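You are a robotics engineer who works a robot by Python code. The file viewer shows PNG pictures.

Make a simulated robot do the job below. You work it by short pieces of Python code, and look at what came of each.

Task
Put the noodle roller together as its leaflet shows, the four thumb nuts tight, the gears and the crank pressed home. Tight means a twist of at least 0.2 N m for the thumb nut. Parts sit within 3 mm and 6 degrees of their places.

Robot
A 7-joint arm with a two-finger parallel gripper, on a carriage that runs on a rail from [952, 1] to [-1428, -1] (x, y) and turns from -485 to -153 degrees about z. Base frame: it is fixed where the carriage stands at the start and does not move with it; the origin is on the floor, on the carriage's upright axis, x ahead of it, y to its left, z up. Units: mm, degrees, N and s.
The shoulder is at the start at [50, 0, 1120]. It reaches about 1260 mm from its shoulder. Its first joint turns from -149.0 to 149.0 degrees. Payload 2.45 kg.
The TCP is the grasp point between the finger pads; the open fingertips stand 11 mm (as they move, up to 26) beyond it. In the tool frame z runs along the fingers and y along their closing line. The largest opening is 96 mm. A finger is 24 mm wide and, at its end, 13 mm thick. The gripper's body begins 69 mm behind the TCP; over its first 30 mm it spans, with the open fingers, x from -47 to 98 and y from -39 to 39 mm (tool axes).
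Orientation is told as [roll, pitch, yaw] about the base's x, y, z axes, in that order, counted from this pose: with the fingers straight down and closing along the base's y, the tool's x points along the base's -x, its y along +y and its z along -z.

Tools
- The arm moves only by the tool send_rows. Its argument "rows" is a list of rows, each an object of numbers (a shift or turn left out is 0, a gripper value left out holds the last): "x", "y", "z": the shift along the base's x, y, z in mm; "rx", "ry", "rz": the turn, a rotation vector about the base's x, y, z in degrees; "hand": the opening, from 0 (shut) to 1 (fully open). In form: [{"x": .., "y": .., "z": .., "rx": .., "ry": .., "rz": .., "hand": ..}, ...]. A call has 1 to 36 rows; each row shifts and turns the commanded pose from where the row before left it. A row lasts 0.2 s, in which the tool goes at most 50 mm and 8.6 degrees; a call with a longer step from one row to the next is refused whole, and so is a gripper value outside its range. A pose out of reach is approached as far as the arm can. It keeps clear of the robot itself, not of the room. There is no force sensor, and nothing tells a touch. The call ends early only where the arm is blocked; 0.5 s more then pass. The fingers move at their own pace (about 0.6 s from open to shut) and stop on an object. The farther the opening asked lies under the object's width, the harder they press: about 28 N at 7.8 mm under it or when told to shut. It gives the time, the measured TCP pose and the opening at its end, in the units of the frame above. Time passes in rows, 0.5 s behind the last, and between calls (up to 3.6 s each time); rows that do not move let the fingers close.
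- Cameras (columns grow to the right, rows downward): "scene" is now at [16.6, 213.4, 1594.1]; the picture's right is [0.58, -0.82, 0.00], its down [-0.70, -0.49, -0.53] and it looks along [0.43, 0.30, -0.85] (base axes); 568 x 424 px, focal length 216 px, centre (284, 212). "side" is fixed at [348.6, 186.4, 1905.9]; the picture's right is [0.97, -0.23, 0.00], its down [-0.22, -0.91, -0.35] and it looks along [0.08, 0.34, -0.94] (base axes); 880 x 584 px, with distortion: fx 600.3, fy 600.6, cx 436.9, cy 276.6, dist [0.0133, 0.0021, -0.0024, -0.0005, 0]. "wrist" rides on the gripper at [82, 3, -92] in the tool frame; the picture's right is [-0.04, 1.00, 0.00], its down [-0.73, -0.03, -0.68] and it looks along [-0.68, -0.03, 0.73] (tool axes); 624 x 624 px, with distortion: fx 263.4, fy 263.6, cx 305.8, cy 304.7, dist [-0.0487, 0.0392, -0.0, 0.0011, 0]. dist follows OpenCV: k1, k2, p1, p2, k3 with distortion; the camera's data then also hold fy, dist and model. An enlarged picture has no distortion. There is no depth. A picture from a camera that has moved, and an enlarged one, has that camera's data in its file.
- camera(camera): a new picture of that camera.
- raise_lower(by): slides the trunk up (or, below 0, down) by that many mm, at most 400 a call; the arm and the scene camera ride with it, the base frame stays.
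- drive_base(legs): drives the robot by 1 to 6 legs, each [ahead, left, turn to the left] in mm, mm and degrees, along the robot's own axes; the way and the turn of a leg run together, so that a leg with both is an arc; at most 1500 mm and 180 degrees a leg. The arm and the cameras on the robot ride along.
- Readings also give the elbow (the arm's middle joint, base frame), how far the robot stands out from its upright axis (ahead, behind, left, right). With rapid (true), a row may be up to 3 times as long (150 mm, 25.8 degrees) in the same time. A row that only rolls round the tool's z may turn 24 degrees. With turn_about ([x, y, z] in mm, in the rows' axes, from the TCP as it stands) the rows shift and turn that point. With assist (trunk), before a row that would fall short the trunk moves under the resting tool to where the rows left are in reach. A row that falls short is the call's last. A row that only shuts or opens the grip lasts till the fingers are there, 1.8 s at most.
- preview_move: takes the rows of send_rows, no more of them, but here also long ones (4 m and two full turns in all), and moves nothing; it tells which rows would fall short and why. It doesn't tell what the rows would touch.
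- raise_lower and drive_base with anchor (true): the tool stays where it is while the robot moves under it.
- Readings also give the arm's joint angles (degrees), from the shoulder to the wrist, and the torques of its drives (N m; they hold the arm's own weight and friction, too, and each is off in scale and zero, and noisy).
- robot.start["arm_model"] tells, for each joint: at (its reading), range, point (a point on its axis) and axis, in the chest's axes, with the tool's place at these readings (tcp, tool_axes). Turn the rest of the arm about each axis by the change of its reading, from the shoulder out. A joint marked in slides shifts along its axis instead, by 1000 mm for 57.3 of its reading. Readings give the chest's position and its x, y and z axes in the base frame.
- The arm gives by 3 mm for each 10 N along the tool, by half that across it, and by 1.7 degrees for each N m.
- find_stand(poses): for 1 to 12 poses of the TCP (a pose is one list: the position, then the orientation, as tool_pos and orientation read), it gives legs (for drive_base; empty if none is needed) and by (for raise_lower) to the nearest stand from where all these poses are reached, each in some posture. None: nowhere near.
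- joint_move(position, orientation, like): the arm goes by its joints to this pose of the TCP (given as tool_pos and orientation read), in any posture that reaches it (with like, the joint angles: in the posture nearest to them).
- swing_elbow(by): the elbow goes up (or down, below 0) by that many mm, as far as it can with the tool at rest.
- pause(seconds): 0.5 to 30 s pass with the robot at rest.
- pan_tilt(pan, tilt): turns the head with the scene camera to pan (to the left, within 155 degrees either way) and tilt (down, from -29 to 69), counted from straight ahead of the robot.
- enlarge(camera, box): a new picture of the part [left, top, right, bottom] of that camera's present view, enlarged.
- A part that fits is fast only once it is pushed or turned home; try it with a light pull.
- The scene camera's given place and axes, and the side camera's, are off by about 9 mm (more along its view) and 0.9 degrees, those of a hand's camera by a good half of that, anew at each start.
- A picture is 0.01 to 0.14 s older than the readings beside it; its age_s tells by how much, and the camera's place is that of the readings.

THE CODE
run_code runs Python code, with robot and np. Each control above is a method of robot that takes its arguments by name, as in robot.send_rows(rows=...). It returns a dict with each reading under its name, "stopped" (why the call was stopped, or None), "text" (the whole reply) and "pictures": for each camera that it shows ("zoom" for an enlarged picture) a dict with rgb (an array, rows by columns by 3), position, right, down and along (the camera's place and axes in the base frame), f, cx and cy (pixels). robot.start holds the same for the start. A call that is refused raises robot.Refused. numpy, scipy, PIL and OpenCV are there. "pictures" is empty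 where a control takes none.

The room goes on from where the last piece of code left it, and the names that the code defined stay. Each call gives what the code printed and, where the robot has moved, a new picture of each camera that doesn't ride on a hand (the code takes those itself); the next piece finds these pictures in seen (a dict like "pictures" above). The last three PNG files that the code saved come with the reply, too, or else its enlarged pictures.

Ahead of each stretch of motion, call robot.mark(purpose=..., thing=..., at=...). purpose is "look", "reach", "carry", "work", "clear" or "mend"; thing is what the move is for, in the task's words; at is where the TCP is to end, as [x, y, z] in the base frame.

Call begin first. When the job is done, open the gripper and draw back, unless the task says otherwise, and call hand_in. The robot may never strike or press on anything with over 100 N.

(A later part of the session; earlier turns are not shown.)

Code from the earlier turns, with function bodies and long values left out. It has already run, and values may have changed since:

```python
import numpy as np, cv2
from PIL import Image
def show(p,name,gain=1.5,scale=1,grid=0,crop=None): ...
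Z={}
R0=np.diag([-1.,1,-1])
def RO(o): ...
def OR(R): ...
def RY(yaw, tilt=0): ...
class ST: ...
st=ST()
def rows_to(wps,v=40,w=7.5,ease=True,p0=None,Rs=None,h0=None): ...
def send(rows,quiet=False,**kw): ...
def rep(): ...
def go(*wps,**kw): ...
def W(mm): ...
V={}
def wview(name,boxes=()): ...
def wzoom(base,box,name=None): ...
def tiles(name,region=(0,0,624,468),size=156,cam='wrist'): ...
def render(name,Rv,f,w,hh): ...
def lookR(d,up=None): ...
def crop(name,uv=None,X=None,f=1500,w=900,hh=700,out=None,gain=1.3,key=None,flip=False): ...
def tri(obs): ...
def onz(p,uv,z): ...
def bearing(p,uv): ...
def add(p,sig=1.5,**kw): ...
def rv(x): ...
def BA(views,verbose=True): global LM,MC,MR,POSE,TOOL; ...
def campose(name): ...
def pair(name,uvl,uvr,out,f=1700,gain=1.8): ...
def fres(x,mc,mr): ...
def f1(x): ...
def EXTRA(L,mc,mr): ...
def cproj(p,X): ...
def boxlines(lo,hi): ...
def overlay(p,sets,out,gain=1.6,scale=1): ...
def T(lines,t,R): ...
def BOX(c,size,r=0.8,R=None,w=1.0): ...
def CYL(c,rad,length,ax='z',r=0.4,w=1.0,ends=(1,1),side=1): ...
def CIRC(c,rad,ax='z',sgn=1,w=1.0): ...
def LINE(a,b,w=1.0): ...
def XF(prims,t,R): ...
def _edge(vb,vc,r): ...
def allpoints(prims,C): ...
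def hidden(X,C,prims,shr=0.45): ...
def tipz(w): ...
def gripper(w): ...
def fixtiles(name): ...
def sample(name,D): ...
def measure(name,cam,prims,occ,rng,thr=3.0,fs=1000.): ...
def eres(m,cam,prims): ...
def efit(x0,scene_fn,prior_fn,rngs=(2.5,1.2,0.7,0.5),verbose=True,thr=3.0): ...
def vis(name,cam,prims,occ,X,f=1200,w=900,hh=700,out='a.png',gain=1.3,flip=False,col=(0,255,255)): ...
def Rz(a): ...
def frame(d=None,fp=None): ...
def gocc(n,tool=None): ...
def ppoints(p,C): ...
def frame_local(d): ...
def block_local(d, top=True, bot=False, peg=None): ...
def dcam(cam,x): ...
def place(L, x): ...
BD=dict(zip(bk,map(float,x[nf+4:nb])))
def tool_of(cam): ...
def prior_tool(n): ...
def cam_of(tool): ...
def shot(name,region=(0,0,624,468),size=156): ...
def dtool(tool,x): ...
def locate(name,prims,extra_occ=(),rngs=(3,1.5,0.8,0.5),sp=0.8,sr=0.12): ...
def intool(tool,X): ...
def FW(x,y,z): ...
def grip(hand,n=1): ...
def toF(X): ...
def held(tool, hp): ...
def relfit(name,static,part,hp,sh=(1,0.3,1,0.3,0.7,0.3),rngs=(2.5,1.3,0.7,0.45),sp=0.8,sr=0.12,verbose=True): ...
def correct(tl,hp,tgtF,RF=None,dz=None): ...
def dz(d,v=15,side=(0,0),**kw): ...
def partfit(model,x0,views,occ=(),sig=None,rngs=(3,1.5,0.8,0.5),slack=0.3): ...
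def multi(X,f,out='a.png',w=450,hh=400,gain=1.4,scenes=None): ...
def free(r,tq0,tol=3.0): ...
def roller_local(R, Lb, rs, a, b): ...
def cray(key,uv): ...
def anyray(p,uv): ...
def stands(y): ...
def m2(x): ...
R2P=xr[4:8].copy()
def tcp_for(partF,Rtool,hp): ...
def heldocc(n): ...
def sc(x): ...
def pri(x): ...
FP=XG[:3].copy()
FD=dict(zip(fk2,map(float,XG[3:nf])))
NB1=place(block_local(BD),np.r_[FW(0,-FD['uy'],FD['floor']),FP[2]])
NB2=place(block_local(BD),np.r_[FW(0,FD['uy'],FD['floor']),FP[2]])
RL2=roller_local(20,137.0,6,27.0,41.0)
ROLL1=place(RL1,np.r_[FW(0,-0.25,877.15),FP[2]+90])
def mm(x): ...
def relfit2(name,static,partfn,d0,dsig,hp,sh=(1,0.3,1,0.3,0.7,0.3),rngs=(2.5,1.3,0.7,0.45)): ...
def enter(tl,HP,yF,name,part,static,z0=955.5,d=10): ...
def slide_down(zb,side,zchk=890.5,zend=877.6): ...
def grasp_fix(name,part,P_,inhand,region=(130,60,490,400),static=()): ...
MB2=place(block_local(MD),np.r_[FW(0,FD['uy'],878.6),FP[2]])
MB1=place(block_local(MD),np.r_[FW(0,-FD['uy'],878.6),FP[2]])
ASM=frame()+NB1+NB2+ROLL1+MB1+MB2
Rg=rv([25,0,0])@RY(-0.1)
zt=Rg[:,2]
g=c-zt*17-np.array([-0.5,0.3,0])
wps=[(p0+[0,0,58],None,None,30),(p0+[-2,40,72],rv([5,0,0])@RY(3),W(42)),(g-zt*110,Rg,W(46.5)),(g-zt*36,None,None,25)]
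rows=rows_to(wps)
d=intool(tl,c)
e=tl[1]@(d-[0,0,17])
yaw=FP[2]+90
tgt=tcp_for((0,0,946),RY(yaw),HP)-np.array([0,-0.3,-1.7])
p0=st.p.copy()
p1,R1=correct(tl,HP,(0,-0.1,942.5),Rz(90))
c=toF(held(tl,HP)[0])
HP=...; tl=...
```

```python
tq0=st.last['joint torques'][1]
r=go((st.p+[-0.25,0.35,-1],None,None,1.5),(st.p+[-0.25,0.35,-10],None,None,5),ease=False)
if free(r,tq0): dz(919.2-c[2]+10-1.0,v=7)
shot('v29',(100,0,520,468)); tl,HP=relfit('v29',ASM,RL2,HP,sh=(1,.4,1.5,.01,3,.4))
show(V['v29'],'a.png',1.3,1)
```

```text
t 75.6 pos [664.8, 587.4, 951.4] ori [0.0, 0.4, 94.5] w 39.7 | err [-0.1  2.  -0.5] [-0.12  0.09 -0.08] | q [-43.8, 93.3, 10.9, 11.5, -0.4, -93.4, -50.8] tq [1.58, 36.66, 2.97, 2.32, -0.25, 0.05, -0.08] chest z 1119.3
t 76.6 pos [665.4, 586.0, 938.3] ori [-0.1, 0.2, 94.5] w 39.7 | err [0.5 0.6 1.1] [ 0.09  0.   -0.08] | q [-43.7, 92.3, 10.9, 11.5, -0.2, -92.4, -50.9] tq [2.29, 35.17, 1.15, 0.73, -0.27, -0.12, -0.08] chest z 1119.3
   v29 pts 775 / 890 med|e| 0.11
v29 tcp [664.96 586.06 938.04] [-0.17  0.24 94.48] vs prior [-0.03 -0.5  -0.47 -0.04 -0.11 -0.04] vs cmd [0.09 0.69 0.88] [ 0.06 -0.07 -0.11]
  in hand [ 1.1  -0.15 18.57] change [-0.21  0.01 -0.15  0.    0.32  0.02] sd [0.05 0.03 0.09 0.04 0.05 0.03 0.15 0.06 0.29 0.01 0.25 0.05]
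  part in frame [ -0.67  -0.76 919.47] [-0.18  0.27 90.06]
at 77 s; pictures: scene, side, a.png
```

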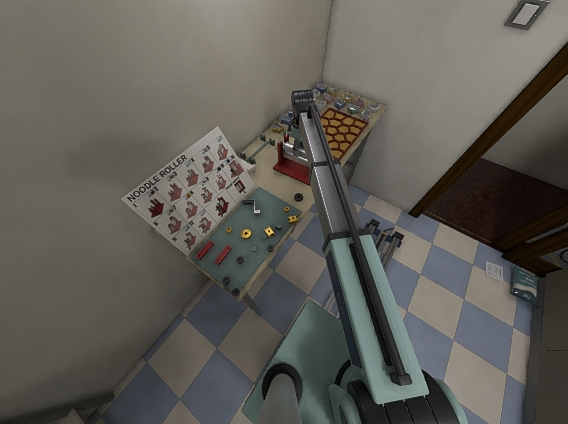

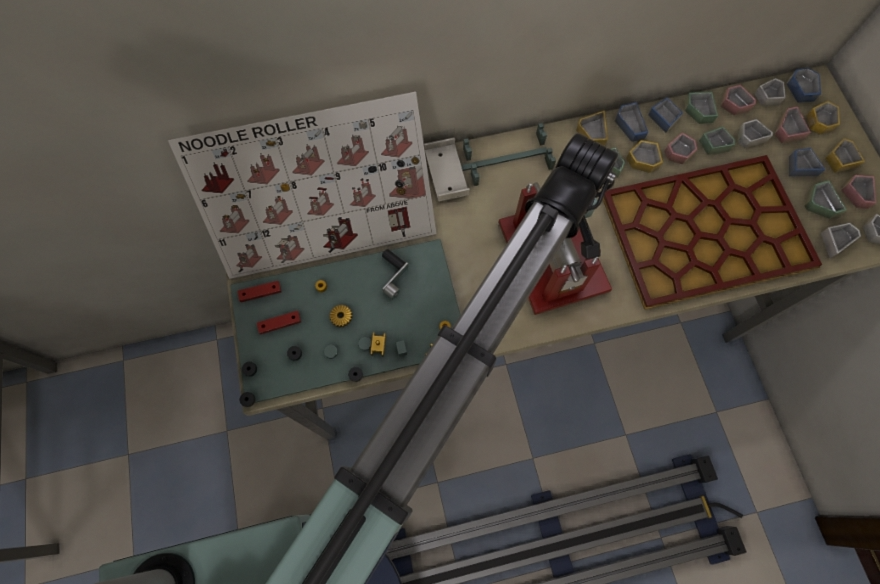

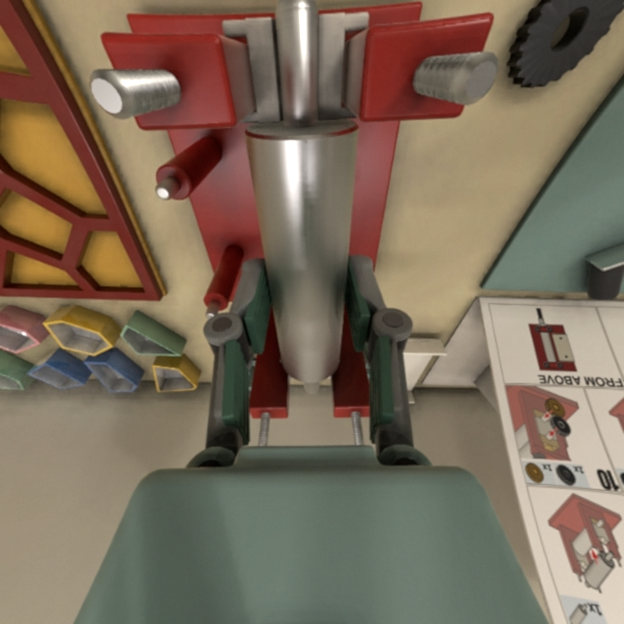

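```python
send([dict(x=0.4,y=0.7),dict(z=-1.2)],quiet=True)
robot.mark(purpose='clear',thing='short-shafted roller',at=list(map(float,FW(0,0,1000))))
grip(W(50))
for k,(p,uvs) in dict(u1=(Z['s_b'],[(575,323),(692,381),(722,322),(607,265)]),u2=(Z['s_b'],[(252,323),(264,195),(330,200),(316,327)])).items():
    pts=np.array([onz(p,uv,826) for uv in uvs]); d=(pts[1]-pts[0])+(pts[2]-pts[3]); print(k,pts.mean(0).round(1),np.degrees(np.arctan2(d[1],d[0])).round(1),np.linalg.norm(d)/2)
    globals()[k]=np.r_[pts.mean(0)[:2],808.8,np.degrees(np.arctan2(d[1],d[0]))]
def ub(H,pr,ph): return block_local(dict(BD,H=H),top=False,peg=(pr,ph))
def mm(x): return place(ub(*x[8:11]),x[:4])+place(ub(*x[8:11]),x[4:8])
xu=partfit(mm,np.r_[u1,u2,17,4,8],['side','scene','v18'],sig=[2,2,.5,3]*2+[2,1,2],rngs=(2.5,1.5,1.0,0.6),slack=1.0)
U1=xu[:4].copy(); U2=xu[4:8].copy(); UB=ub(*xu[8:11]); UH=xu[8]
ims=[vis(*st.scenes[i],M[:3]+[0,0,12],f=5.5*np.linalg.norm(st.scenes[i][1][0]-M[:3]),w=320,hh=340,out=None) for M,i in((U1,0),(U1,2),(U2,0),(U2,1))]
Image.fromarray(np.hstack(ims)).save('a.png')
```

```text
t 77.9 pos [665.8, 585.9, 934.1] ori [-0.1, 0.1, 94.5] w 49.9 | err [ 0.5 -0.2 -1.9] [ 0.19  0.01 -0.08] | q [-43.7, 92.2, 10.9, 11.5, -0.1, -92.2, -50.9] tq [1.62, 31.14, 1.16, 0.89, -0.23, -0.05, -0.12] chest z 1119.3
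u1 [408.9 441.1 826. ] -40.4 40.165613170215536
u2 [305.2 486.3 826. ] 72.8 40.775973580428435
   side pts 1007 / 1022 med|e| 0.15
   scene pts 1004 / 1005 med|e| 0.18
   v18 pts 772 / 819 med|e| 0.12
fit [408.75 441.36 808.4  -40.95 304.94 486.68 808.71  71.96  17.75   4.07   8.97] sd [0.48 0.48 0.36 0.1  0.48 0.49 0.36 0.13 0.19 0.07 0.71] slack [ 0.   0.   0.2  0.5  0.2 -0.1 -0.5 -0.4  1.6]
at 78 s; pictures: scene, side, a.png
```

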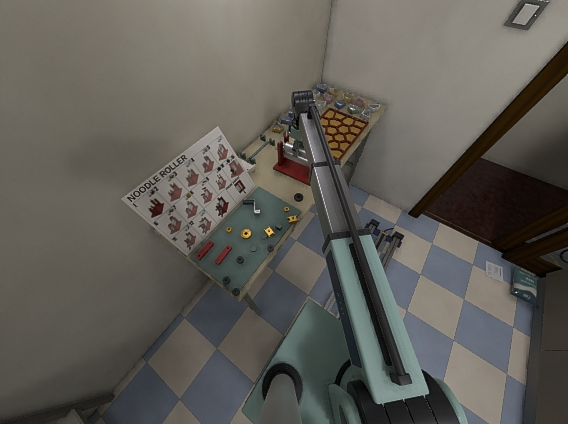

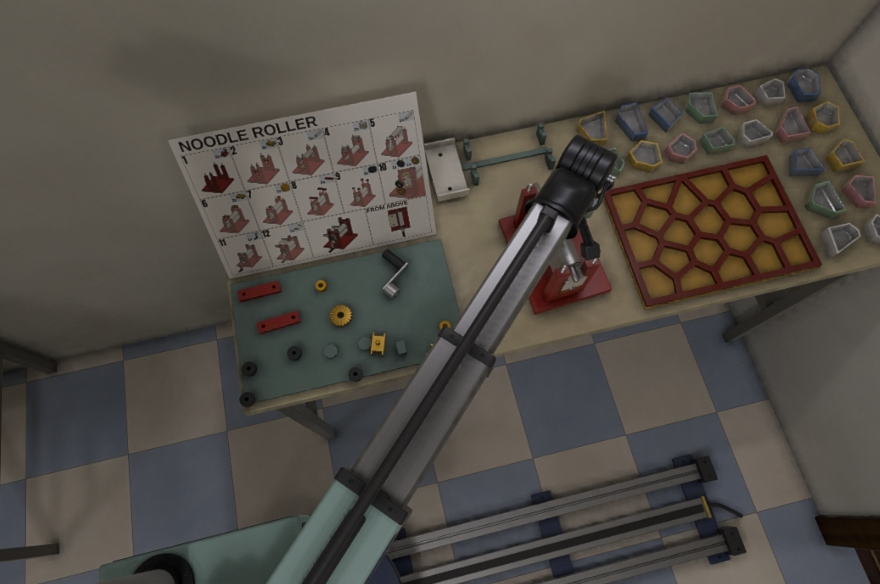

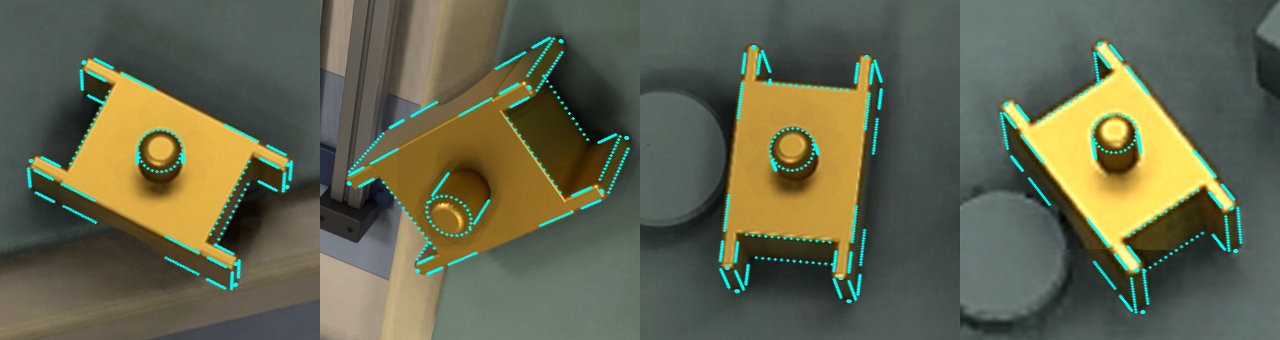

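```python
ROLL2=place(RL2,np.r_[FW(0,-0.1,919.2),FP[2]+90]); ASM=frame()+NB1+NB2+ROLL1+MB1+MB2+ROLL2
IH=37.6
g=np.array([U2[0],U2[1],808.7+IH])-[0.5,1.5,0]
robot.mark(purpose='reach',thing='first upper block',at=list(map(float,g)))
p0=st.p.copy()
go((p0+[0,0,48],None,None,30),([625,580,1000],RY(92),None),([370,503,950],RY(U2[3]+3),W(38)),(g+[0,0,55],RY(U2[3]),None),(g+[0,0,20],None,None,22))
tl,e=grasp_fix('v30',UB,U2,(0,0,IH),region=(0,0,624,468))
vis('v30',POSE['v30'],place(UB,U2),gocc('v30'),U2[:3]+[0,0,12],f=700,w=900,hh=600,out='a.png');
```

```text
t 81.7 pos [303.8, 487.3, 867.0] ori [-0.3, 0.0, 72.1] w 38.3 | err [-0.6  2.1  0.7] [-0.09 -0.29  0.14] | q [-62.5, 86.2, 2.3, 2.8, -0.3, -86.1, -9.6] tq [1.58, 19.72, -1.67, -1.31, -0.23, -0.07, -0.12] chest z 1119.3
   v30 pts 434 / 448 med|e| 0.08
v30 tcp [304.63 486.94 867.74] [-0.31  0.01 72.16] vs prior [ 0.57 -0.45  0.61 -0.01 -0.03  0.06] sd [0.11 0.18 0.27 0.11 0.11 0.08] vs cmd [0.19 1.76 1.44] [-0.11 -0.29  0.2 ]
in tool [ 0.14 -0.06 59.04]
at 82 s; pictures: scene, side, a.png
```

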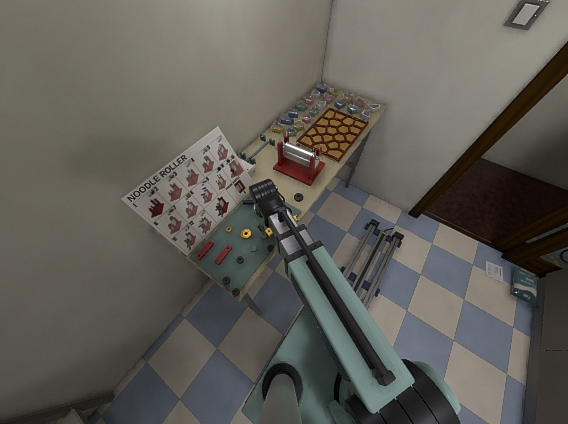

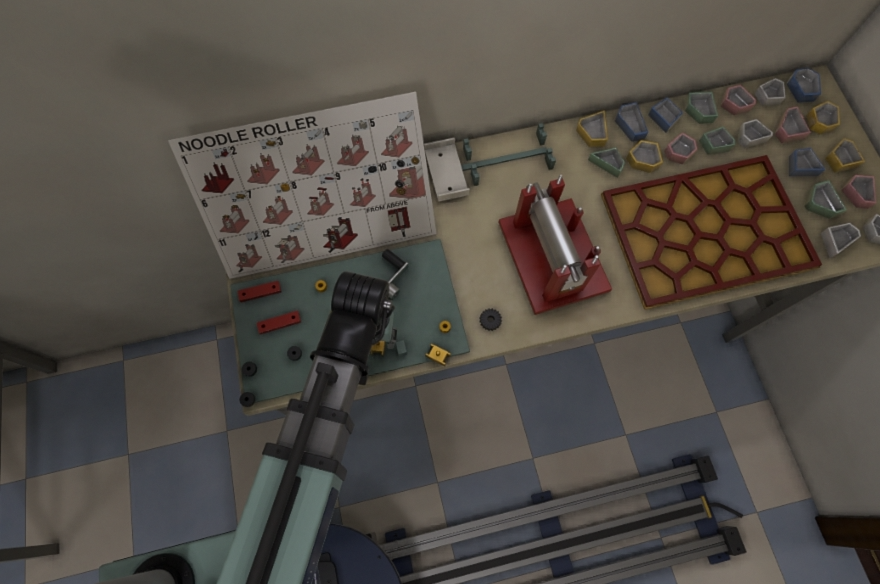

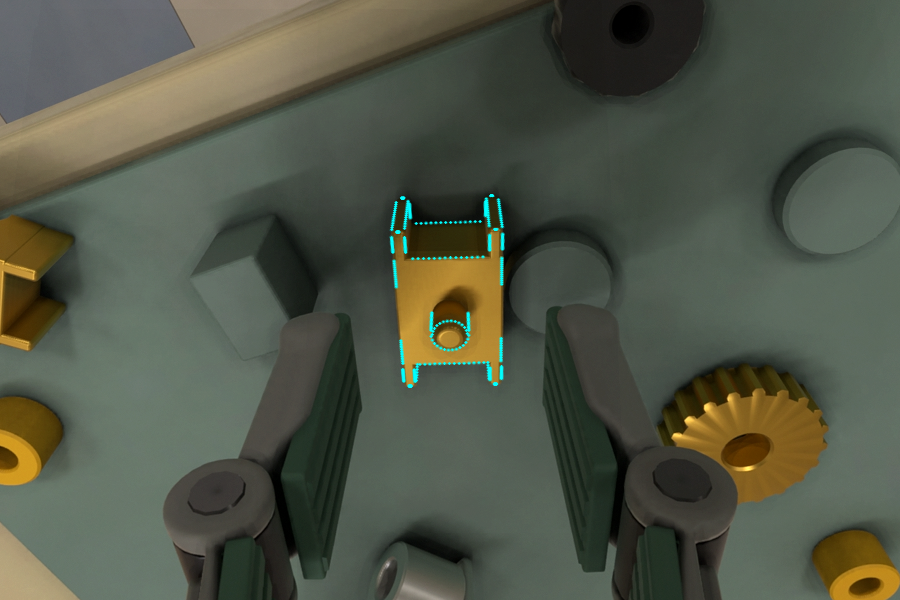

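```python
b1=tri([(Z['s_b'],(398,252)),('a.png',(316,308))]); b2=tri([(Z['s_b'],(413,322)),('a.png',(257,252))]); cy=tri([(Z['s_b'],(210,258)),('a.png',(561,287))])
print(b1,b2,cy, intool(tl,b1[0]),intool(tl,b2[0]))
if max(intool(tl,b1[0])[1],intool(tl,b2[0])[1])<-32 and cy[0][2]<818.5:
    go((st.p+e*0.4,None,W(33)),(st.p+e,None,None),v=10,quiet=True); grip(0)
    HP=(np.array([0,0,IH]),R0.T.copy())
    tgt=FW(0,FD['uy']+0.2,958+IH)-[-1,0.8,1.0]
    robot.mark(purpose='carry',thing='first upper block',at=list(map(float,FW(0,FD['uy'],967))))
    p0=st.p.copy()
    go((p0+[0,0,45],None,None,30),([400,560,990],RY(48),None),([580,655,1030],RY(FP[2]+3),None),([tgt[0]-6,tgt[1],1027],RY(FP[2]),None),(tgt,None,None,20))
    shot('v31',(0,40,560,420))
    tl,HP=relfit('v31',ASM,UB,HP,sh=(1,.3,1,.3,.7,.3))
    vis(*st.scene,held(tl,HP)[0]+[0,-25,0],f=800,w=800,hh=600,out='a.png');
```

```text
(array([338.62815072, 484.16708007, 811.44532878]), [1.04, 1.04]) (array([338.11073572, 458.18299182, 826.65953249]), [0.02, 0.02]) (array([280.11786412, 496.5053643 , 813.68075101]), [0.1, 0.1]) [ -7.78248372 -32.90599342  56.47678967] [ 17.11419413 -40.4552457   41.30850772]
t 84.0 pos [303.2, 485.6, 846.7] ori [0.1, -0.3, 72.1] w 23.9 | err [-1.4  0.6  1.8] [0.32 0.   0.14] | q [-62.3, 84.0, 2.3, 2.8, 0.2, -83.7, -9.8] tq [1.61, 18.99, -2.57, -2.9, -0.26, -0.01, -0.18] chest z 1119.3
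t 87.7 pos [660.1, 667.8, 996.8] ori [0.0, 0.0, 4.4] w 23.9 | err [-0.7  1.1  2.2] [0.   0.   0.18] | q [-47.6, 95.9, 12.6, 13.1, 0.1, -95.9, 43.1] tq [1.97, 34.79, 3.25, 2.62, -0.28, 0.07, -0.18] chest z 1119.3
   v31 pts 1427 / 1549 med|e| 0.13
v31 tcp [659.13 667.14 997.04] [0.11 0.08 4.45] vs prior [-0.81 -0.7  -0.04  0.07  0.04  0.01] vs cmd [-1.71  0.45  2.44] [0.1  0.09 0.23]
  in hand [-1.46 -0.13 37.97] change [-1.46 -0.13  0.37  0.06  0.09 -0.23] sd [0.1  0.06 0.11 0.03 0.04 0.03 0.21 0.06 0.24 0.21 0.3  0.12]
  part in frame [  0.68  81.66 959.07] [0.05 0.17 0.46]
at 88 s; pictures: scene, side, a.png
```

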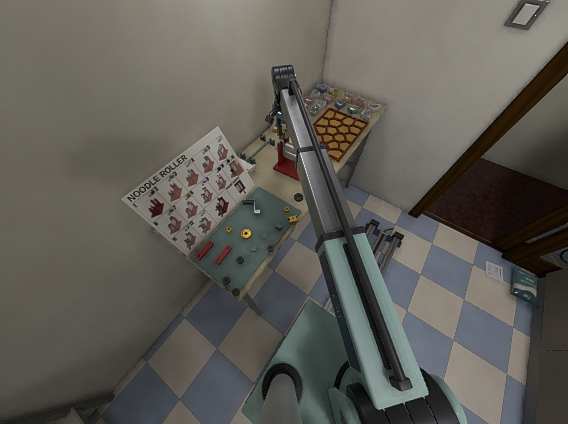

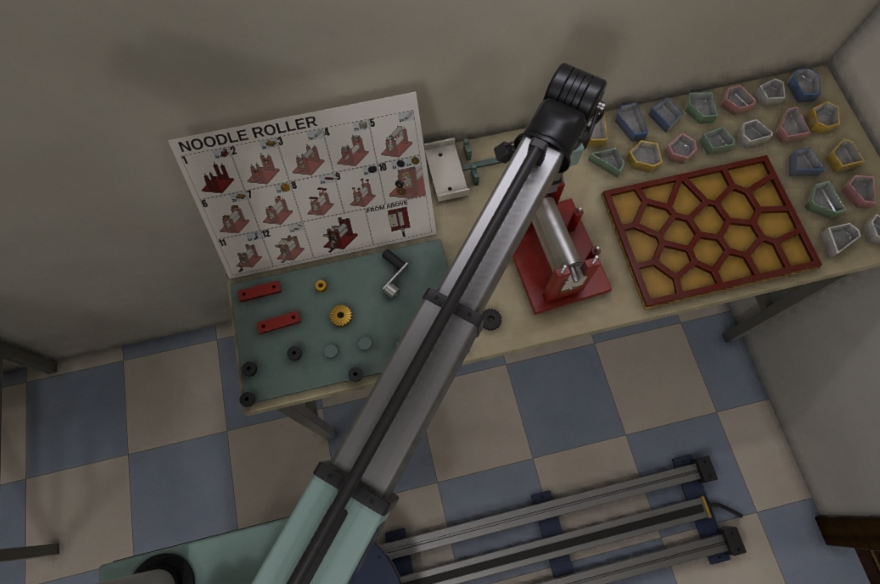

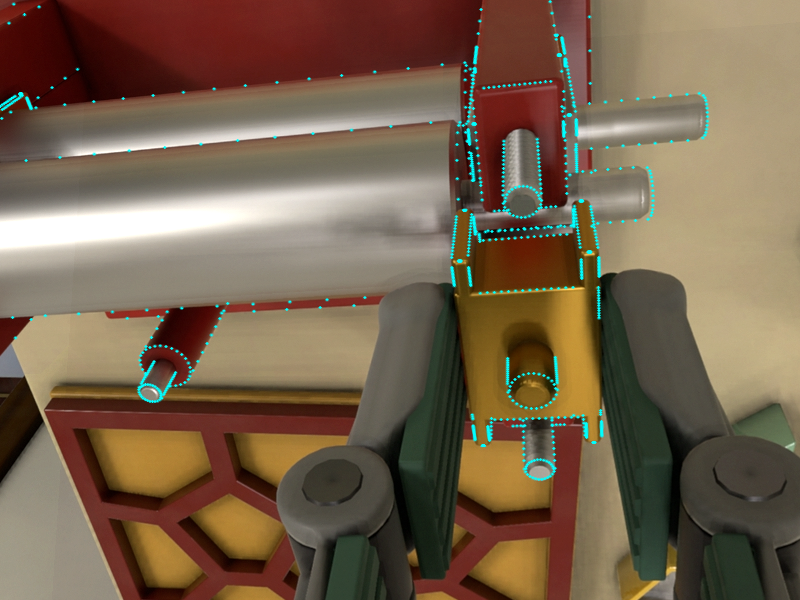

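```python
ROLL2=place(RL2,np.r_[FW(0,-0.6,919.2),FP[2]+90]); ASM=frame()+NB1+NB2+ROLL1+MB1+MB2+ROLL2
ok,tl,HP=enter(tl,HP,FD['uy']+0.1,'v32',UB,ASM)
if ok:
    t=held(tl,HP)[0]; e=FW(0,FD['uy']+0.1,0)-t; tq0=st.last['joint torques'][1]
    r=dz(966.0-tl[0][2],v=7,side=e[:2]*0.7)
    if free(r,tq0):
        robot.mark(purpose='clear',thing='first upper block',at=list(map(float,FW(0,FD['uy'],1010))))
        grip(W(34))
    shot('v33',(0,60,624,400))
UB2=place(UB,np.r_[FW(0,FD['uy'],920.2),FP[2]])
locate('v33',ASM)
xq=partfit(lambda x:place(UB,x),np.r_[FW(0,FD['uy'],920.2),FP[2],0,0],['v33'],occ=[dict(p,w=0) for p in ASM],sig=[.5,.5,3,1,1,1],slack=0.05); print(toF(xq))
vis('v33',POSE['v33'],ASM+UB2,gocc('v33'),FW(0,FD['uy'],940),f=1400,w=700,hh=600,out='a.png');
```

```text
t 88.7 pos [660.2, 666.3, 982.6] ori [0.0, 0.0, 3.9] w 23.9 | err [ 0.2 -0.6  1.6] [0.04 0.18 0.14] | q [-47.6, 95.0, 12.6, 13.0, 0.1, -95.0, 43.6] tq [2.3, 34.42, 3.35, 2.91, -0.28, 0.0, -0.11] chest z 1119.3
   v32 pts 980 / 1076 med|e| 0.11
v32 tcp [659.29 667.33 982.63] [0.18 0.05 3.9 ] vs prior [-0.62  0.44 -0.04  0.14  0.01 -0.02] vs cmd [-0.73  0.42  1.6 ] [0.21 0.24 0.14]
  in hand [-1.32 -0.2  37.76] change [ 0.14 -0.08 -0.22  0.   -0.01  0.1 ] sd [0.15 0.05 0.18 0.04 0.07 0.03 0.19 0.05 0.22 0.17 0.28 0.11]
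  part in frame [  0.74  81.8  944.87] [ 0.12  0.14 -0.19]
t 89.8 pos [658.8, 667.6, 965.4] ori [-0.1, 0.1, 4.0] w 23.9 | err [-0.7  0.7  1. ] [-0.07  0.27  0.24] | q [-47.6, 94.0, 12.6, 13.0, 0.0, -94.0, 43.7] tq [1.49, 34.43, 2.55, 1.87, -0.06, 0.16, -0.14] chest z 1119.3
t 90.6 pos [658.9, 667.6, 965.2] ori [-0.1, 0.1, 4.0] w 33.7 | err [-0.6  0.7  0.8] [-0.07  0.27  0.24] | q [-47.6, 93.9, 12.6, 13.0, 0.0, -94.0, 43.7] tq [1.96, 33.5, 2.01, 2.25, -0.25, -0.03, -0.14] chest z 1119.3
   v33 pts 1035 / 1227 med|e| 0.15
v33 tcp [658.74 667.94 965.8 ] [0.07 0.07 3.99] vs prior [-0.24 -0.13  0.65  0.09 -0.03 -0.01] sd [0.09 0.04 0.1  0.03 0.04 0.03] vs cmd [-0.76  0.99  1.4 ] [0.1  0.25 0.23]
   v33 pts 253 / 256 med|e| 0.06
fit [659.84 666.95 919.99   4.03   0.43  -0.24] sd [0.25 0.13 0.28 0.16 0.39 0.52] slack [0. 0. 0.]
[ -0.02990711  81.46850715 919.9868895 ]
at 91 s; pictures: scene, side, a.png
```

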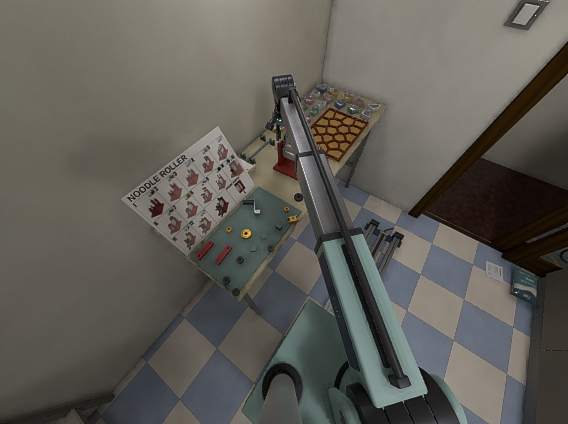

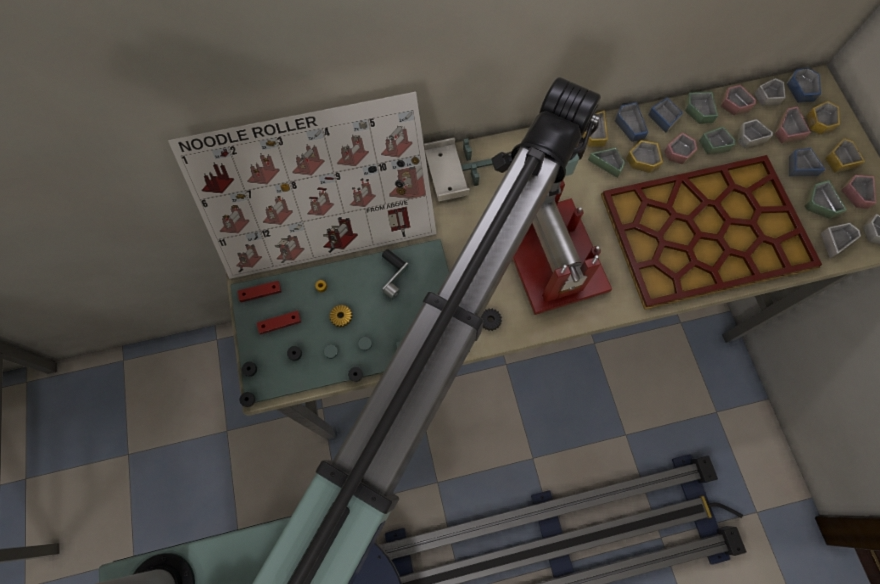

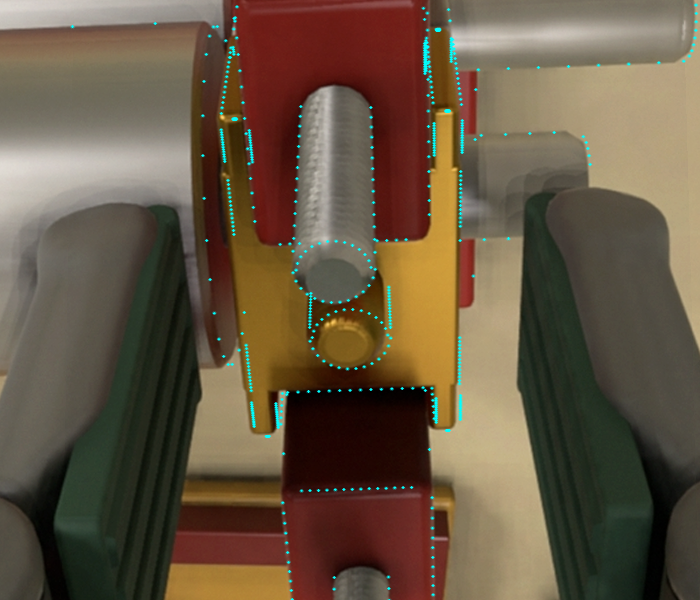

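```python
UB2=place(UB,np.r_[FW(0,81.5,920.0),FP[2]]); ASM=frame()+NB1+NB2+ROLL1+MB1+MB2+ROLL2+UB2
U1[2]=808.6
g=np.array([U1[0],U1[1],808.7+IH])-[0,1.2,0.8]
robot.mark(purpose='reach',thing='second upper block',at=list(map(float,g)))
p0=st.p.copy()
go((p0+[0,0,38],None,None,25),(p0+[-25,-15,52],None,None),([470,490,960],RY(U1[3]+8),W(38)),(g+[0,0,55],RY(U1[3]),None),(g+[0,0,20],None,None,22))
tl,e=grasp_fix('v34',UB,U1,(0,0,IH),region=(0,0,624,468))
vis('v34',POSE['v34'],place(UB,U1),gocc('v34'),U1[:3]+[0,0,12],f=700,w=900,hh=500,out='a.png');
```

```text
t 94.0 pos [407.3, 439.8, 866.7] ori [-0.2, -0.1, -41.0] w 38.8 | err [-1.4 -0.4  1.2] [-0.22  0.06 -0.05] | q [-51.0, 86.3, 2.9, 3.3, 0.0, -86.4, 92.0] tq [1.07, 19.64, -1.5, -1.68, -0.22, 0.01, -0.15] chest z 1119.3
   v34 pts 425 / 448 med|e| 0.09
v34 tcp [406.81 441.04 866.64] [ -0.11  -0.08 -40.94] vs prior [-0.36  0.8   0.13  0.02 -0.02  0.02] sd [0.15 0.15 0.29 0.11 0.11 0.08] vs cmd [-1.94  0.88  1.14] [-0.14  0.01  0.01]
in tool [-1.17  1.63 58.04]
at 94 s; pictures: scene, side, a.png
```

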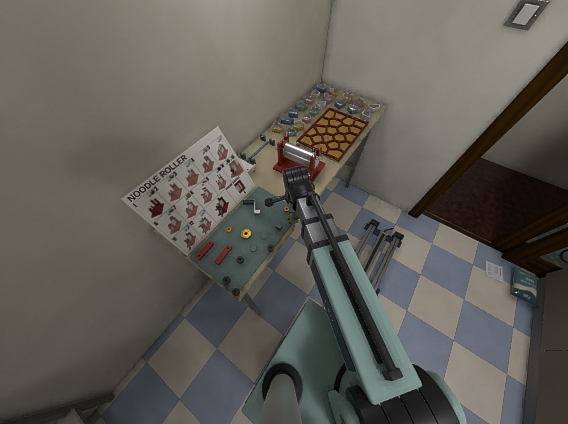

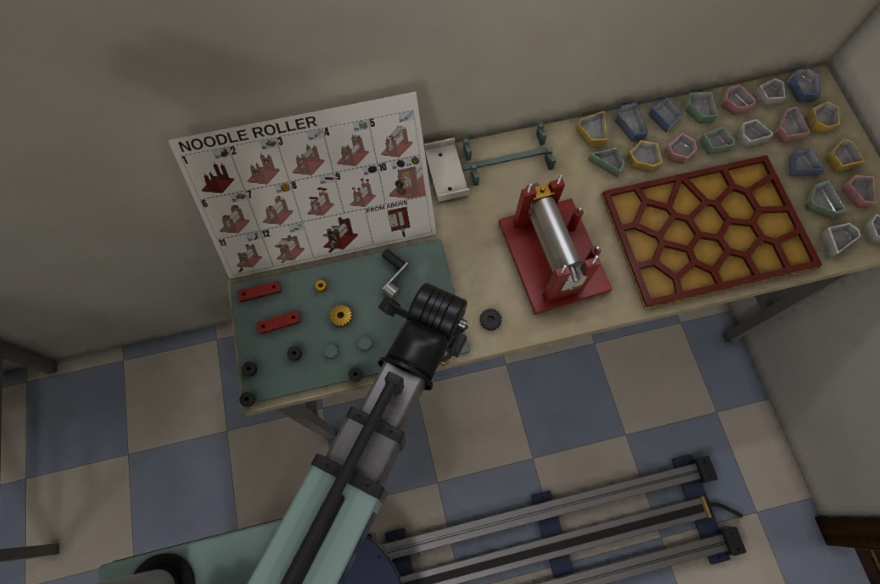

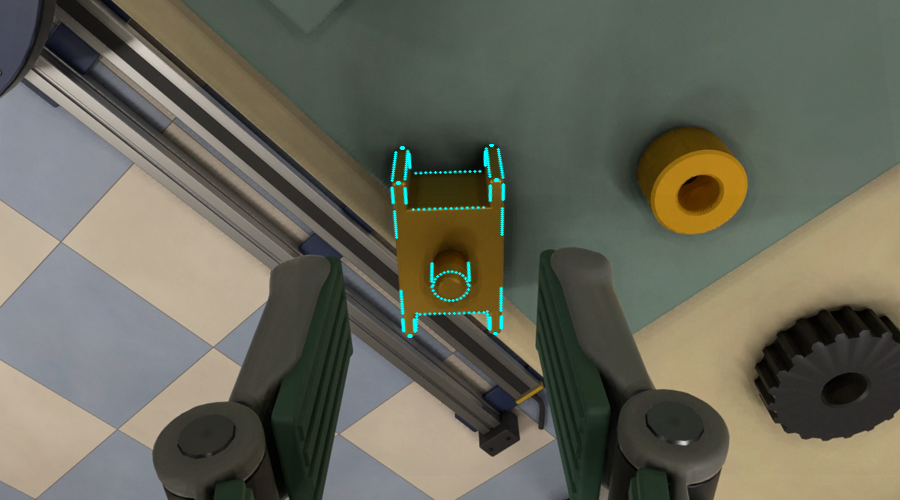

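```python
go((st.p+e*[1,1,0.4],None,W(34)),(st.p+e,None,None),v=10,quiet=True); grip(0)
HP=(np.array([0,0,IH]),R0.T.copy())
tgt=FW(0,-FD['uy']-0.4,958+IH)-[-0.7,1.0,0.5]
robot.mark(purpose='carry',thing='second upper block',at=list(map(float,FW(0,-FD['uy'],967))))
p0=st.p.copy()
go((p0+[0,0,45],None,None,30),([490,465,995],RY(-20),None),([600,497,1030],RY(FP[2]-2),None),([tgt[0]-6,tgt[1],1027],RY(FP[2]),None),(tgt,None,None,20))
shot('v35',(100,40,624,420))
tl,HP=relfit('v35',ASM,UB,HP,sh=(1,.3,1,.3,.7,.3))
occ=[dict(p,w=0) for p in frame()+MB1+MB2+UB2+XF(UB,*held(tl,HP))]
xq=partfit(lambda x:place(RL2,np.r_[FW(x[0],x[1],x[2]),FP[2]+90]),[0,-0.6,919.2],['v33','v35','v31'],occ=occ,sig=[.5,1,.5],slack=0.05,rngs=(1.2,0.7,0.5))
vis('v35',POSE['v35'],ASM+XF(UB,*held(tl,HP)),gocc('v35'),FW(0,-70,945),f=1500,w=700,hh=650,out='a.png');
```

```text
t 95.9 pos [409.7, 440.1, 844.8] ori [-0.2, -0.1, -41.0] w 23.9 | err [-1.  -0.5 -0.3] [-0.22  0.06 -0.05] | q [-50.8, 84.2, 3.0, 3.4, 0.0, -84.2, 91.8] tq [1.63, 20.09, -2.78, -3.17, -0.24, -0.07, -0.15] chest z 1119.3
t 99.0 pos [668.5, 503.5, 997.1] ori [0.1, 0.0, 4.0] w 23.9 | err [-4.1  0.8  2. ] [ 0.1   0.01 -0.22] | q [-39.0, 96.6, 9.7, 10.0, 0.1, -96.6, 35.1] tq [2.14, 29.99, 3.92, 3.27, -0.23, 0.08, -0.17] chest z 1119.3
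   v35 pts 1630 / 1704 med|e| 0.11
v35 tcp [670.15 503.64 995.99] [ 0.14 -0.01  4.05] vs prior [ 0.63 -0.12 -0.67  0.04 -0.03  0.04] vs cmd [-2.47  0.92  0.89] [ 0.14 -0.   -0.18]
  in hand [-0.25 -0.06 37.19] change [-0.25 -0.06 -0.41 -0.24 -0.46 -0.08] sd [0.11 0.05 0.1  0.03 0.04 0.03 0.19 0.06 0.23 0.2  0.3  0.11]
  part in frame [ -1.51 -82.13 958.81] [ 0.38 -0.47 -0.1 ]
   v33 pts 75 / 80 med|e| 0.09
   v35 pts 58 / 62 med|e| 0.11
   v31 pts 83 / 95 med|e| 0.08
fit [ -0.01  -0.85 919.14] sd [0.07 0.08 0.1 ] slack [ 0.  0.  0. -0.  0. -0.  0. -0.  0.]
at 99 s; pictures: scene, side, a.png
```

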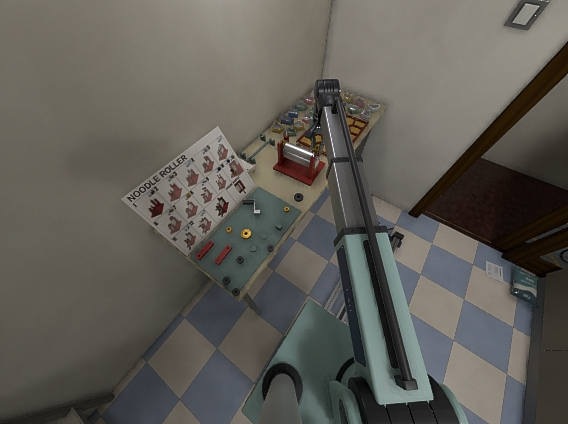

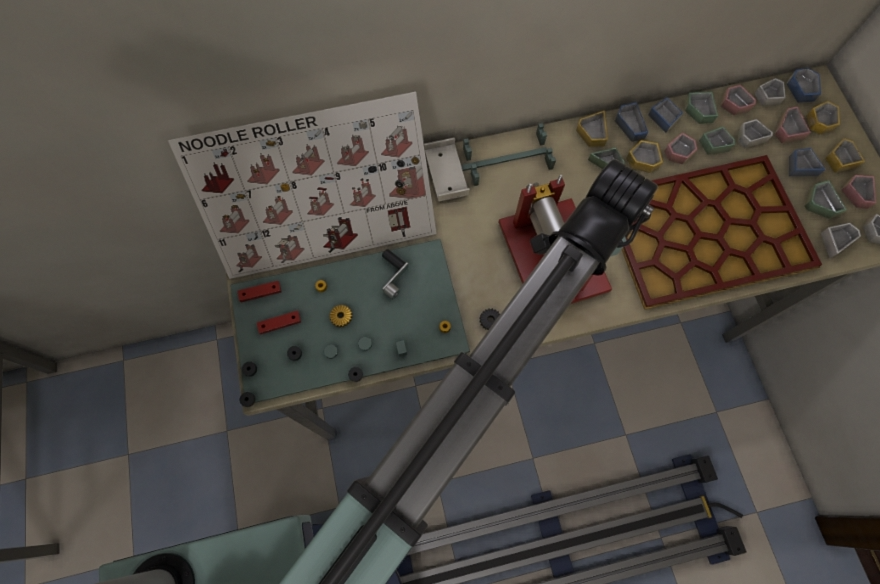

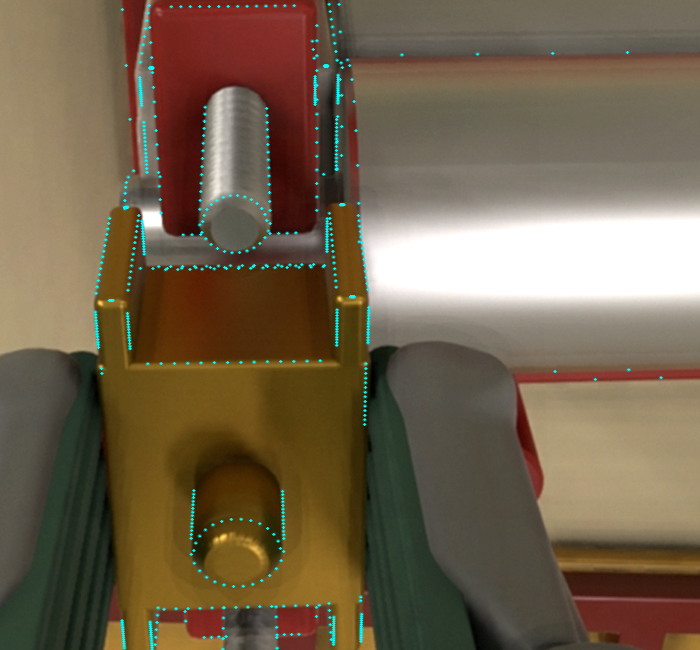

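```python
ROLL2=place(RL2,np.r_[FW(0,-0.85,919.15),FP[2]+90]); ASM=frame()+NB1+NB2+ROLL1+MB1+MB2+ROLL2+UB2
ok,tl,HP=enter(tl,HP,-FD['uy']-0.25,'v36',UB,ASM)
if ok:
    t=held(tl,HP)[0]; e=FW(0,-FD['uy']-0.6,0)-t; tq0=st.last['joint torques'][1]; print(e)
    p0=st.p.copy()
    r=go((p0+[e[0]*0.7,e[1],-3],None,None,4),(p0+[e[0]*0.7,e[1],966.0-tl[0][2]],None,None,6),ease=False)
    if free(r,tq0):
        robot.mark(purpose='clear',thing='second upper block',at=list(map(float,FW(0,-FD['uy'],1010))))
        grip(W(34))
    shot('v37',(100,60,624,400))
    UB1=place(UB,np.r_[FW(0,-FD['uy'],920.0),FP[2]])
    locate('v37',ASM)
    xq=partfit(lambda x:place(UB,x),np.r_[FW(0,-FD['uy'],920.2),FP[2],0,0],['v37'],occ=[dict(p,w=0) for p in ASM],sig=[.5,.5,3,1,1,1],slack=0.05); print(toF(xq))
    vis('v37',POSE['v37'],ASM+UB1,gocc('v37'),FW(0,-FD['uy'],940),f=1400,w=700,hh=600,out='a.png');
else: show(V['v36'],'a.png')
```

```text
t 100.0 pos [672.9, 503.0, 984.2] ori [-0.2, 0.5, 4.4] w 23.9 | err [-1.5 -0.2  2.4] [0.17 0.04 0.08] | q [-38.9, 95.7, 9.8, 10.1, 0.1, -96.2, 34.5] tq [1.86, 30.32, 3.24, 2.54, -0.29, 0.04, -0.14] chest z 1119.3
   v36 pts 887 / 1010 med|e| 0.09
v36 tcp [672.55 503.9  982.72] [-0.02  0.53  4.47] vs prior [-0.27  0.65 -1.36  0.16  0.02  0.07] vs cmd [-1.86  0.73  0.93] [0.34 0.08 0.15]
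  in hand [-0.15 -0.01 36.97] change [ 0.1   0.05 -0.21  0.03 -0.09 -0.03] sd [0.16 0.05 0.2  0.04 0.07 0.04 0.18 0.05 0.22 0.16 0.28 0.11]
  part in frame [  0.45 -82.1  945.75] [ 0.18 -0.02  0.36]
[  -0.42932712   -0.33148253 -945.75184097]
t 101.1 pos [672.9, 503.7, 966.0] ori [-0.2, 0.5, 4.3] w 23.9 | err [-1.2  0.9  0.9] [ 0.17  0.04 -0.02] | q [-38.9, 94.5, 9.7, 10.1, 0.1, -95.0, 34.5] tq [1.41, 30.38, 3.09, 2.94, -0.24, 0.11, -0.13] chest z 1119.3
t 101.9 pos [672.9, 503.7, 965.9] ori [-0.2, 0.5, 4.3] w 33.6 | err [-1.2  0.9  0.8] [ 0.17  0.04 -0.02] | q [-38.9, 94.5, 9.7, 10.1, 0.1, -94.9, 34.5] tq [1.51, 30.11, 2.74, 2.4, -0.22, -0.03, -0.12] chest z 1119.3
   v37 pts 1080 / 1310 med|e| 0.12
v37 tcp [672.8  504.02 965.65] [-0.01  0.5   4.52] vs prior [-0.2  -0.16  0.09  0.14 -0.    0.14] sd [0.1  0.04 0.1  0.03 0.05 0.03] vs cmd [-1.31  1.18  0.58] [0.36 0.05 0.19]
   v37 pts 263 / 267 med|e| 0.13
fit [671.81 504.21 920.67   3.5    1.05   0.38] sd [0.25 0.14 0.3  0.17 0.45 0.56] slack [ 0. -0. -0.]
[ -0.07544354 -81.7093144  920.66681832]
at 102 s; pictures: scene, side, a.png
```

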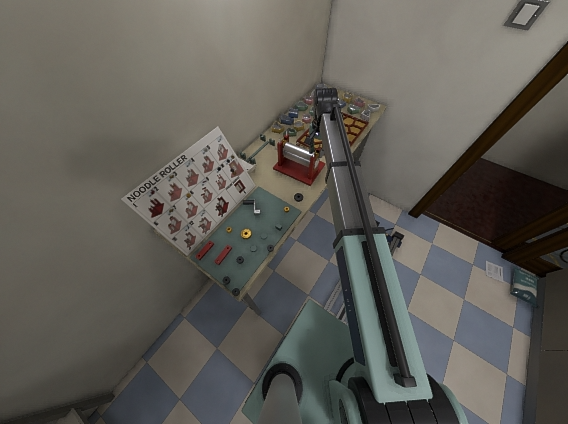

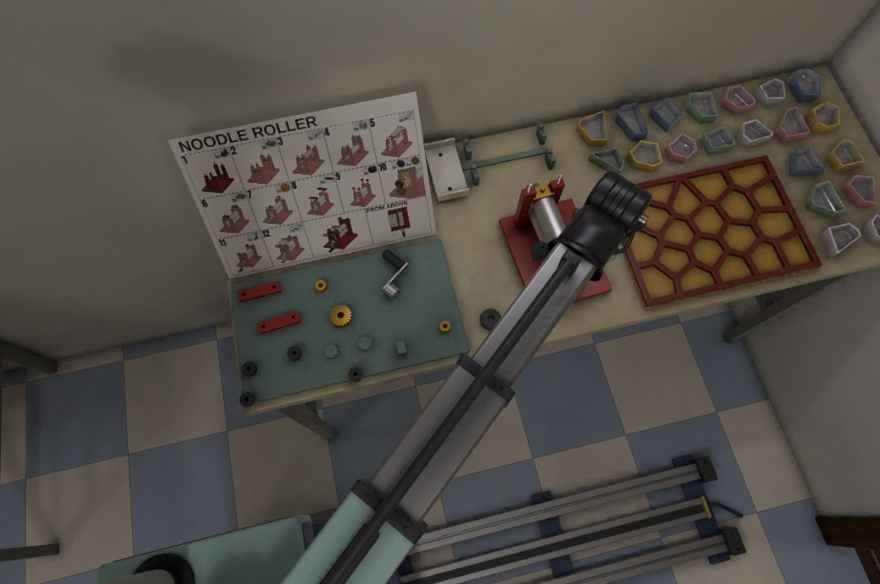

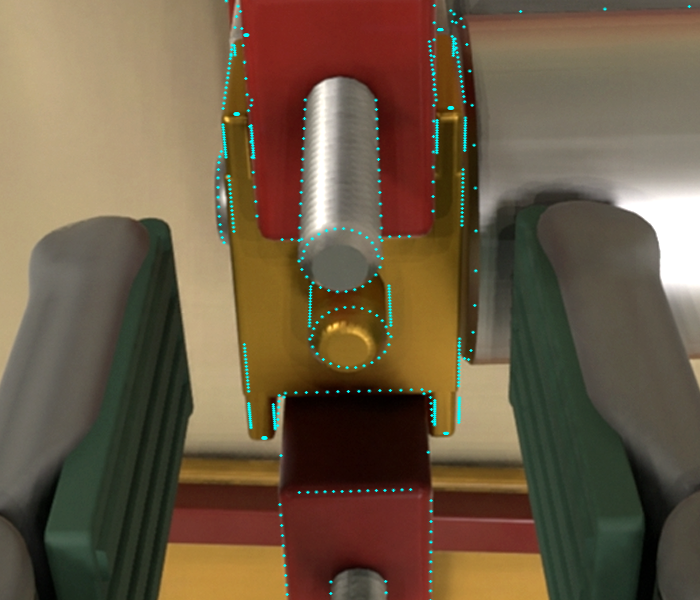

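```python
UBd=block_local(dict(BD,H=UH),top=False); UBd+= [CYL((0,0,UH+3),4.05,8,r=0.3,ends=(0,0)),CIRC((0,0,UH+10),2.2,w=0.3)]
UB1=place(UBd,np.r_[FW(0,-81.75,920.2),FP[2]]); UB2=place(UBd,np.r_[FW(0,81.5,920.1),FP[2]]); ASM=frame()+NB1+NB2+ROLL1+MB1+MB2+ROLL2+UB2+UB1
def ring_local(R,H,rh,r=0.7): return [CYL((0,0,H/2),R,H,r=r),CIRC((0,0,H),rh)]
r2=onz(Z['s_d'],(574,180),822.5); print(r2)
def mm(x): return XF(ring_local(*x[6:9]),x[:3],np.eye(3))+XF(ring_local(*x[6:9]),x[3:6],np.eye(3))
xr_=partfit(mm,[434.7,491.7,808.7,r2[0],r2[1],808.7,10,14,4.8],['side','scene','v34','v22','v30','v2'],sig=[2,2,.4]*2+[1,2,1],rngs=(2.5,1.5,1.0,0.6),slack=0.7)
RG1=xr_[:3].copy(); RG2=xr_[3:6].copy(); RGD=xr_[6:9].copy(); RING=ring_local(*RGD)
ims=[vis(*st.scenes[i],M[:3]+[0,0,7],f=9*np.linalg.norm(st.scenes[i][1][0]-M[:3]),w=300,hh=300,out=None) for M,i in((RG1,0),(RG1,2),(RG2,0),(RG2,3))]
def bar_local(L,Wd,H,hx,rh): return [BOX((0,0,H/2),(L,Wd,H),r=0.8),CIRC((-hx,0,H),rh),CIRC((hx,0,H),rh)]
bb=[]
for uvs in ([(232,425),(411,371)],[(116,234),(294,190)]):
    a,b=[onz(Z['s_d'],uv,818.5) for uv in uvs]; bb.append(np.r_[(a+b)[:2]/2,808.7,np.degrees(np.arctan2(*(b-a)[[1,0]]))]); print(bb[-1],np.linalg.norm(b-a))
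def mm(x): return place(bar_local(*x[8:13]),x[:4])+place(bar_local(*x[8:13]),x[4:8])
xb_=partfit(mm,np.r_[bb[0],bb[1],82,24,10,29,3.7],['side','scene'],sig=[2,2,.4,2]*2+[3,2,2,.5,.5],rngs=(2.5,1.5,1.0))
BR1=xb_[:4].copy(); BR2=xb_[4:8].copy(); BRD=xb_[8:].copy()
im2=[vis(*st.scenes[i],(BR1[:3]+BR2[:3])/2,f=2.6*np.linalg.norm(st.scenes[i][1][0]-BR1[:3]),w=600,hh=340,out=None) for i in(0,1)]
Image.fromarray(np.vstack([np.hstack(ims),np.hstack(im2)])).save('a.png')
```

```text
[220.14101369 627.08986248 822.5       ]
   side pts 196 / 196 med|e| 0.19
   scene pts 196 / 196 med|e| 0.15
   v34 pts 97 / 97 med|e| 0.05
   v22 pts 194 / 194 med|e| 0.07
   v30 pts 196 / 196 med|e| 0.08
   v2 pts 56 / 84 med|e| 0.07
fit [434.82 491.89 808.64 220.08 627.3  808.44  10.39  13.21   4.53] sd [0.32 0.3  0.26 0.31 0.34 0.27 0.03 0.14 0.04] slack [ 0.1  0.1 -0.2 -0.1  0.1  0.3  0.3  0.3  0.  -0.5 -0.8  1.1  0.2  0.  -0.  -0.   0.2 -0.1]
[129.54456866 574.77785768 808.7          4.34574904] 57.958449913438976
[101.79764945 645.83578134 808.7          1.50816609] 58.0236180357042
   side pts 364 / 364 med|e| 0.14
   scene pts 364 / 364 med|e| 0.16
fit [129.63 574.13 808.68   4.1  102.05 645.1  808.68   1.73  79.45  22.56  10.98  28.94   3.19] sd [0.55 0.59 0.37 0.19 0.55 0.62 0.37 0.21 0.2  0.23 0.51 0.09 0.06] slack [ 0.   0.1 -0.1 -0.1  0.2  0.4]
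at 102 s; pictures: a.png
```

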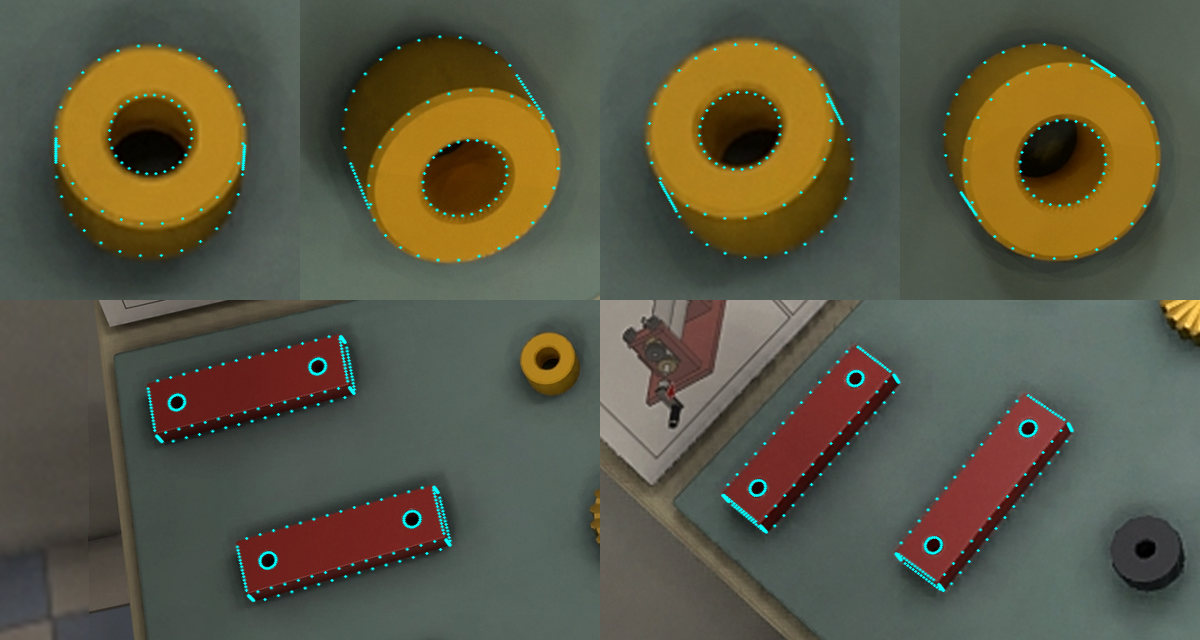

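```python
IR=30.0
g=np.array([RG1[0],RG1[1],808.6+IR])-[-0.8,1.2,0.8]
robot.mark(purpose='reach',thing='first ring',at=list(map(float,g)))
p0=st.p.copy()
go((p0+[0,0,38],None,None,25),(p0+[-25,0,50],RY(FP[2]),None),([500,492,960],None,W(36)),(g+[0,0,60],None,None),(g+[0,0,18],None,None,22))
tl,e=grasp_fix('v38',RING,np.r_[RG1,0],(0,0,IR))
vis('v38',POSE['v38'],place(RING,np.r_[RG1,0]),gocc('v38'),RG1+[0,0,12],f=900,w=600,hh=400,out='a.png');
```

```text
t 105.0 pos [435.7, 489.1, 855.7] ori [-0.2, -0.3, 4.4] w 35.5 | err [ 0.1 -1.6 -0.1] [-0.18 -0.31  0.18] | q [-51.8, 85.6, 4.6, 4.9, -0.3, -85.5, 47.4] tq [1.61, 22.58, -1.97, -2.34, -0.2, -0.09, -0.18] chest z 1119.3
   v38 pts 97 / 97 med|e| 0.05
v38 tcp [436.08 490.4  855.15] [-0.18 -0.27  4.44] vs prior [ 0.16  0.67 -0.75  0.    0.01 -0.  ] sd [0.35 0.1  0.52 0.12 0.12 0.12] vs cmd [ 0.46 -0.29 -0.65] [-0.16 -0.29  0.21]
in tool [ 1.37  1.73 46.5 ]
at 105 s; pictures: scene, side, a.png
```

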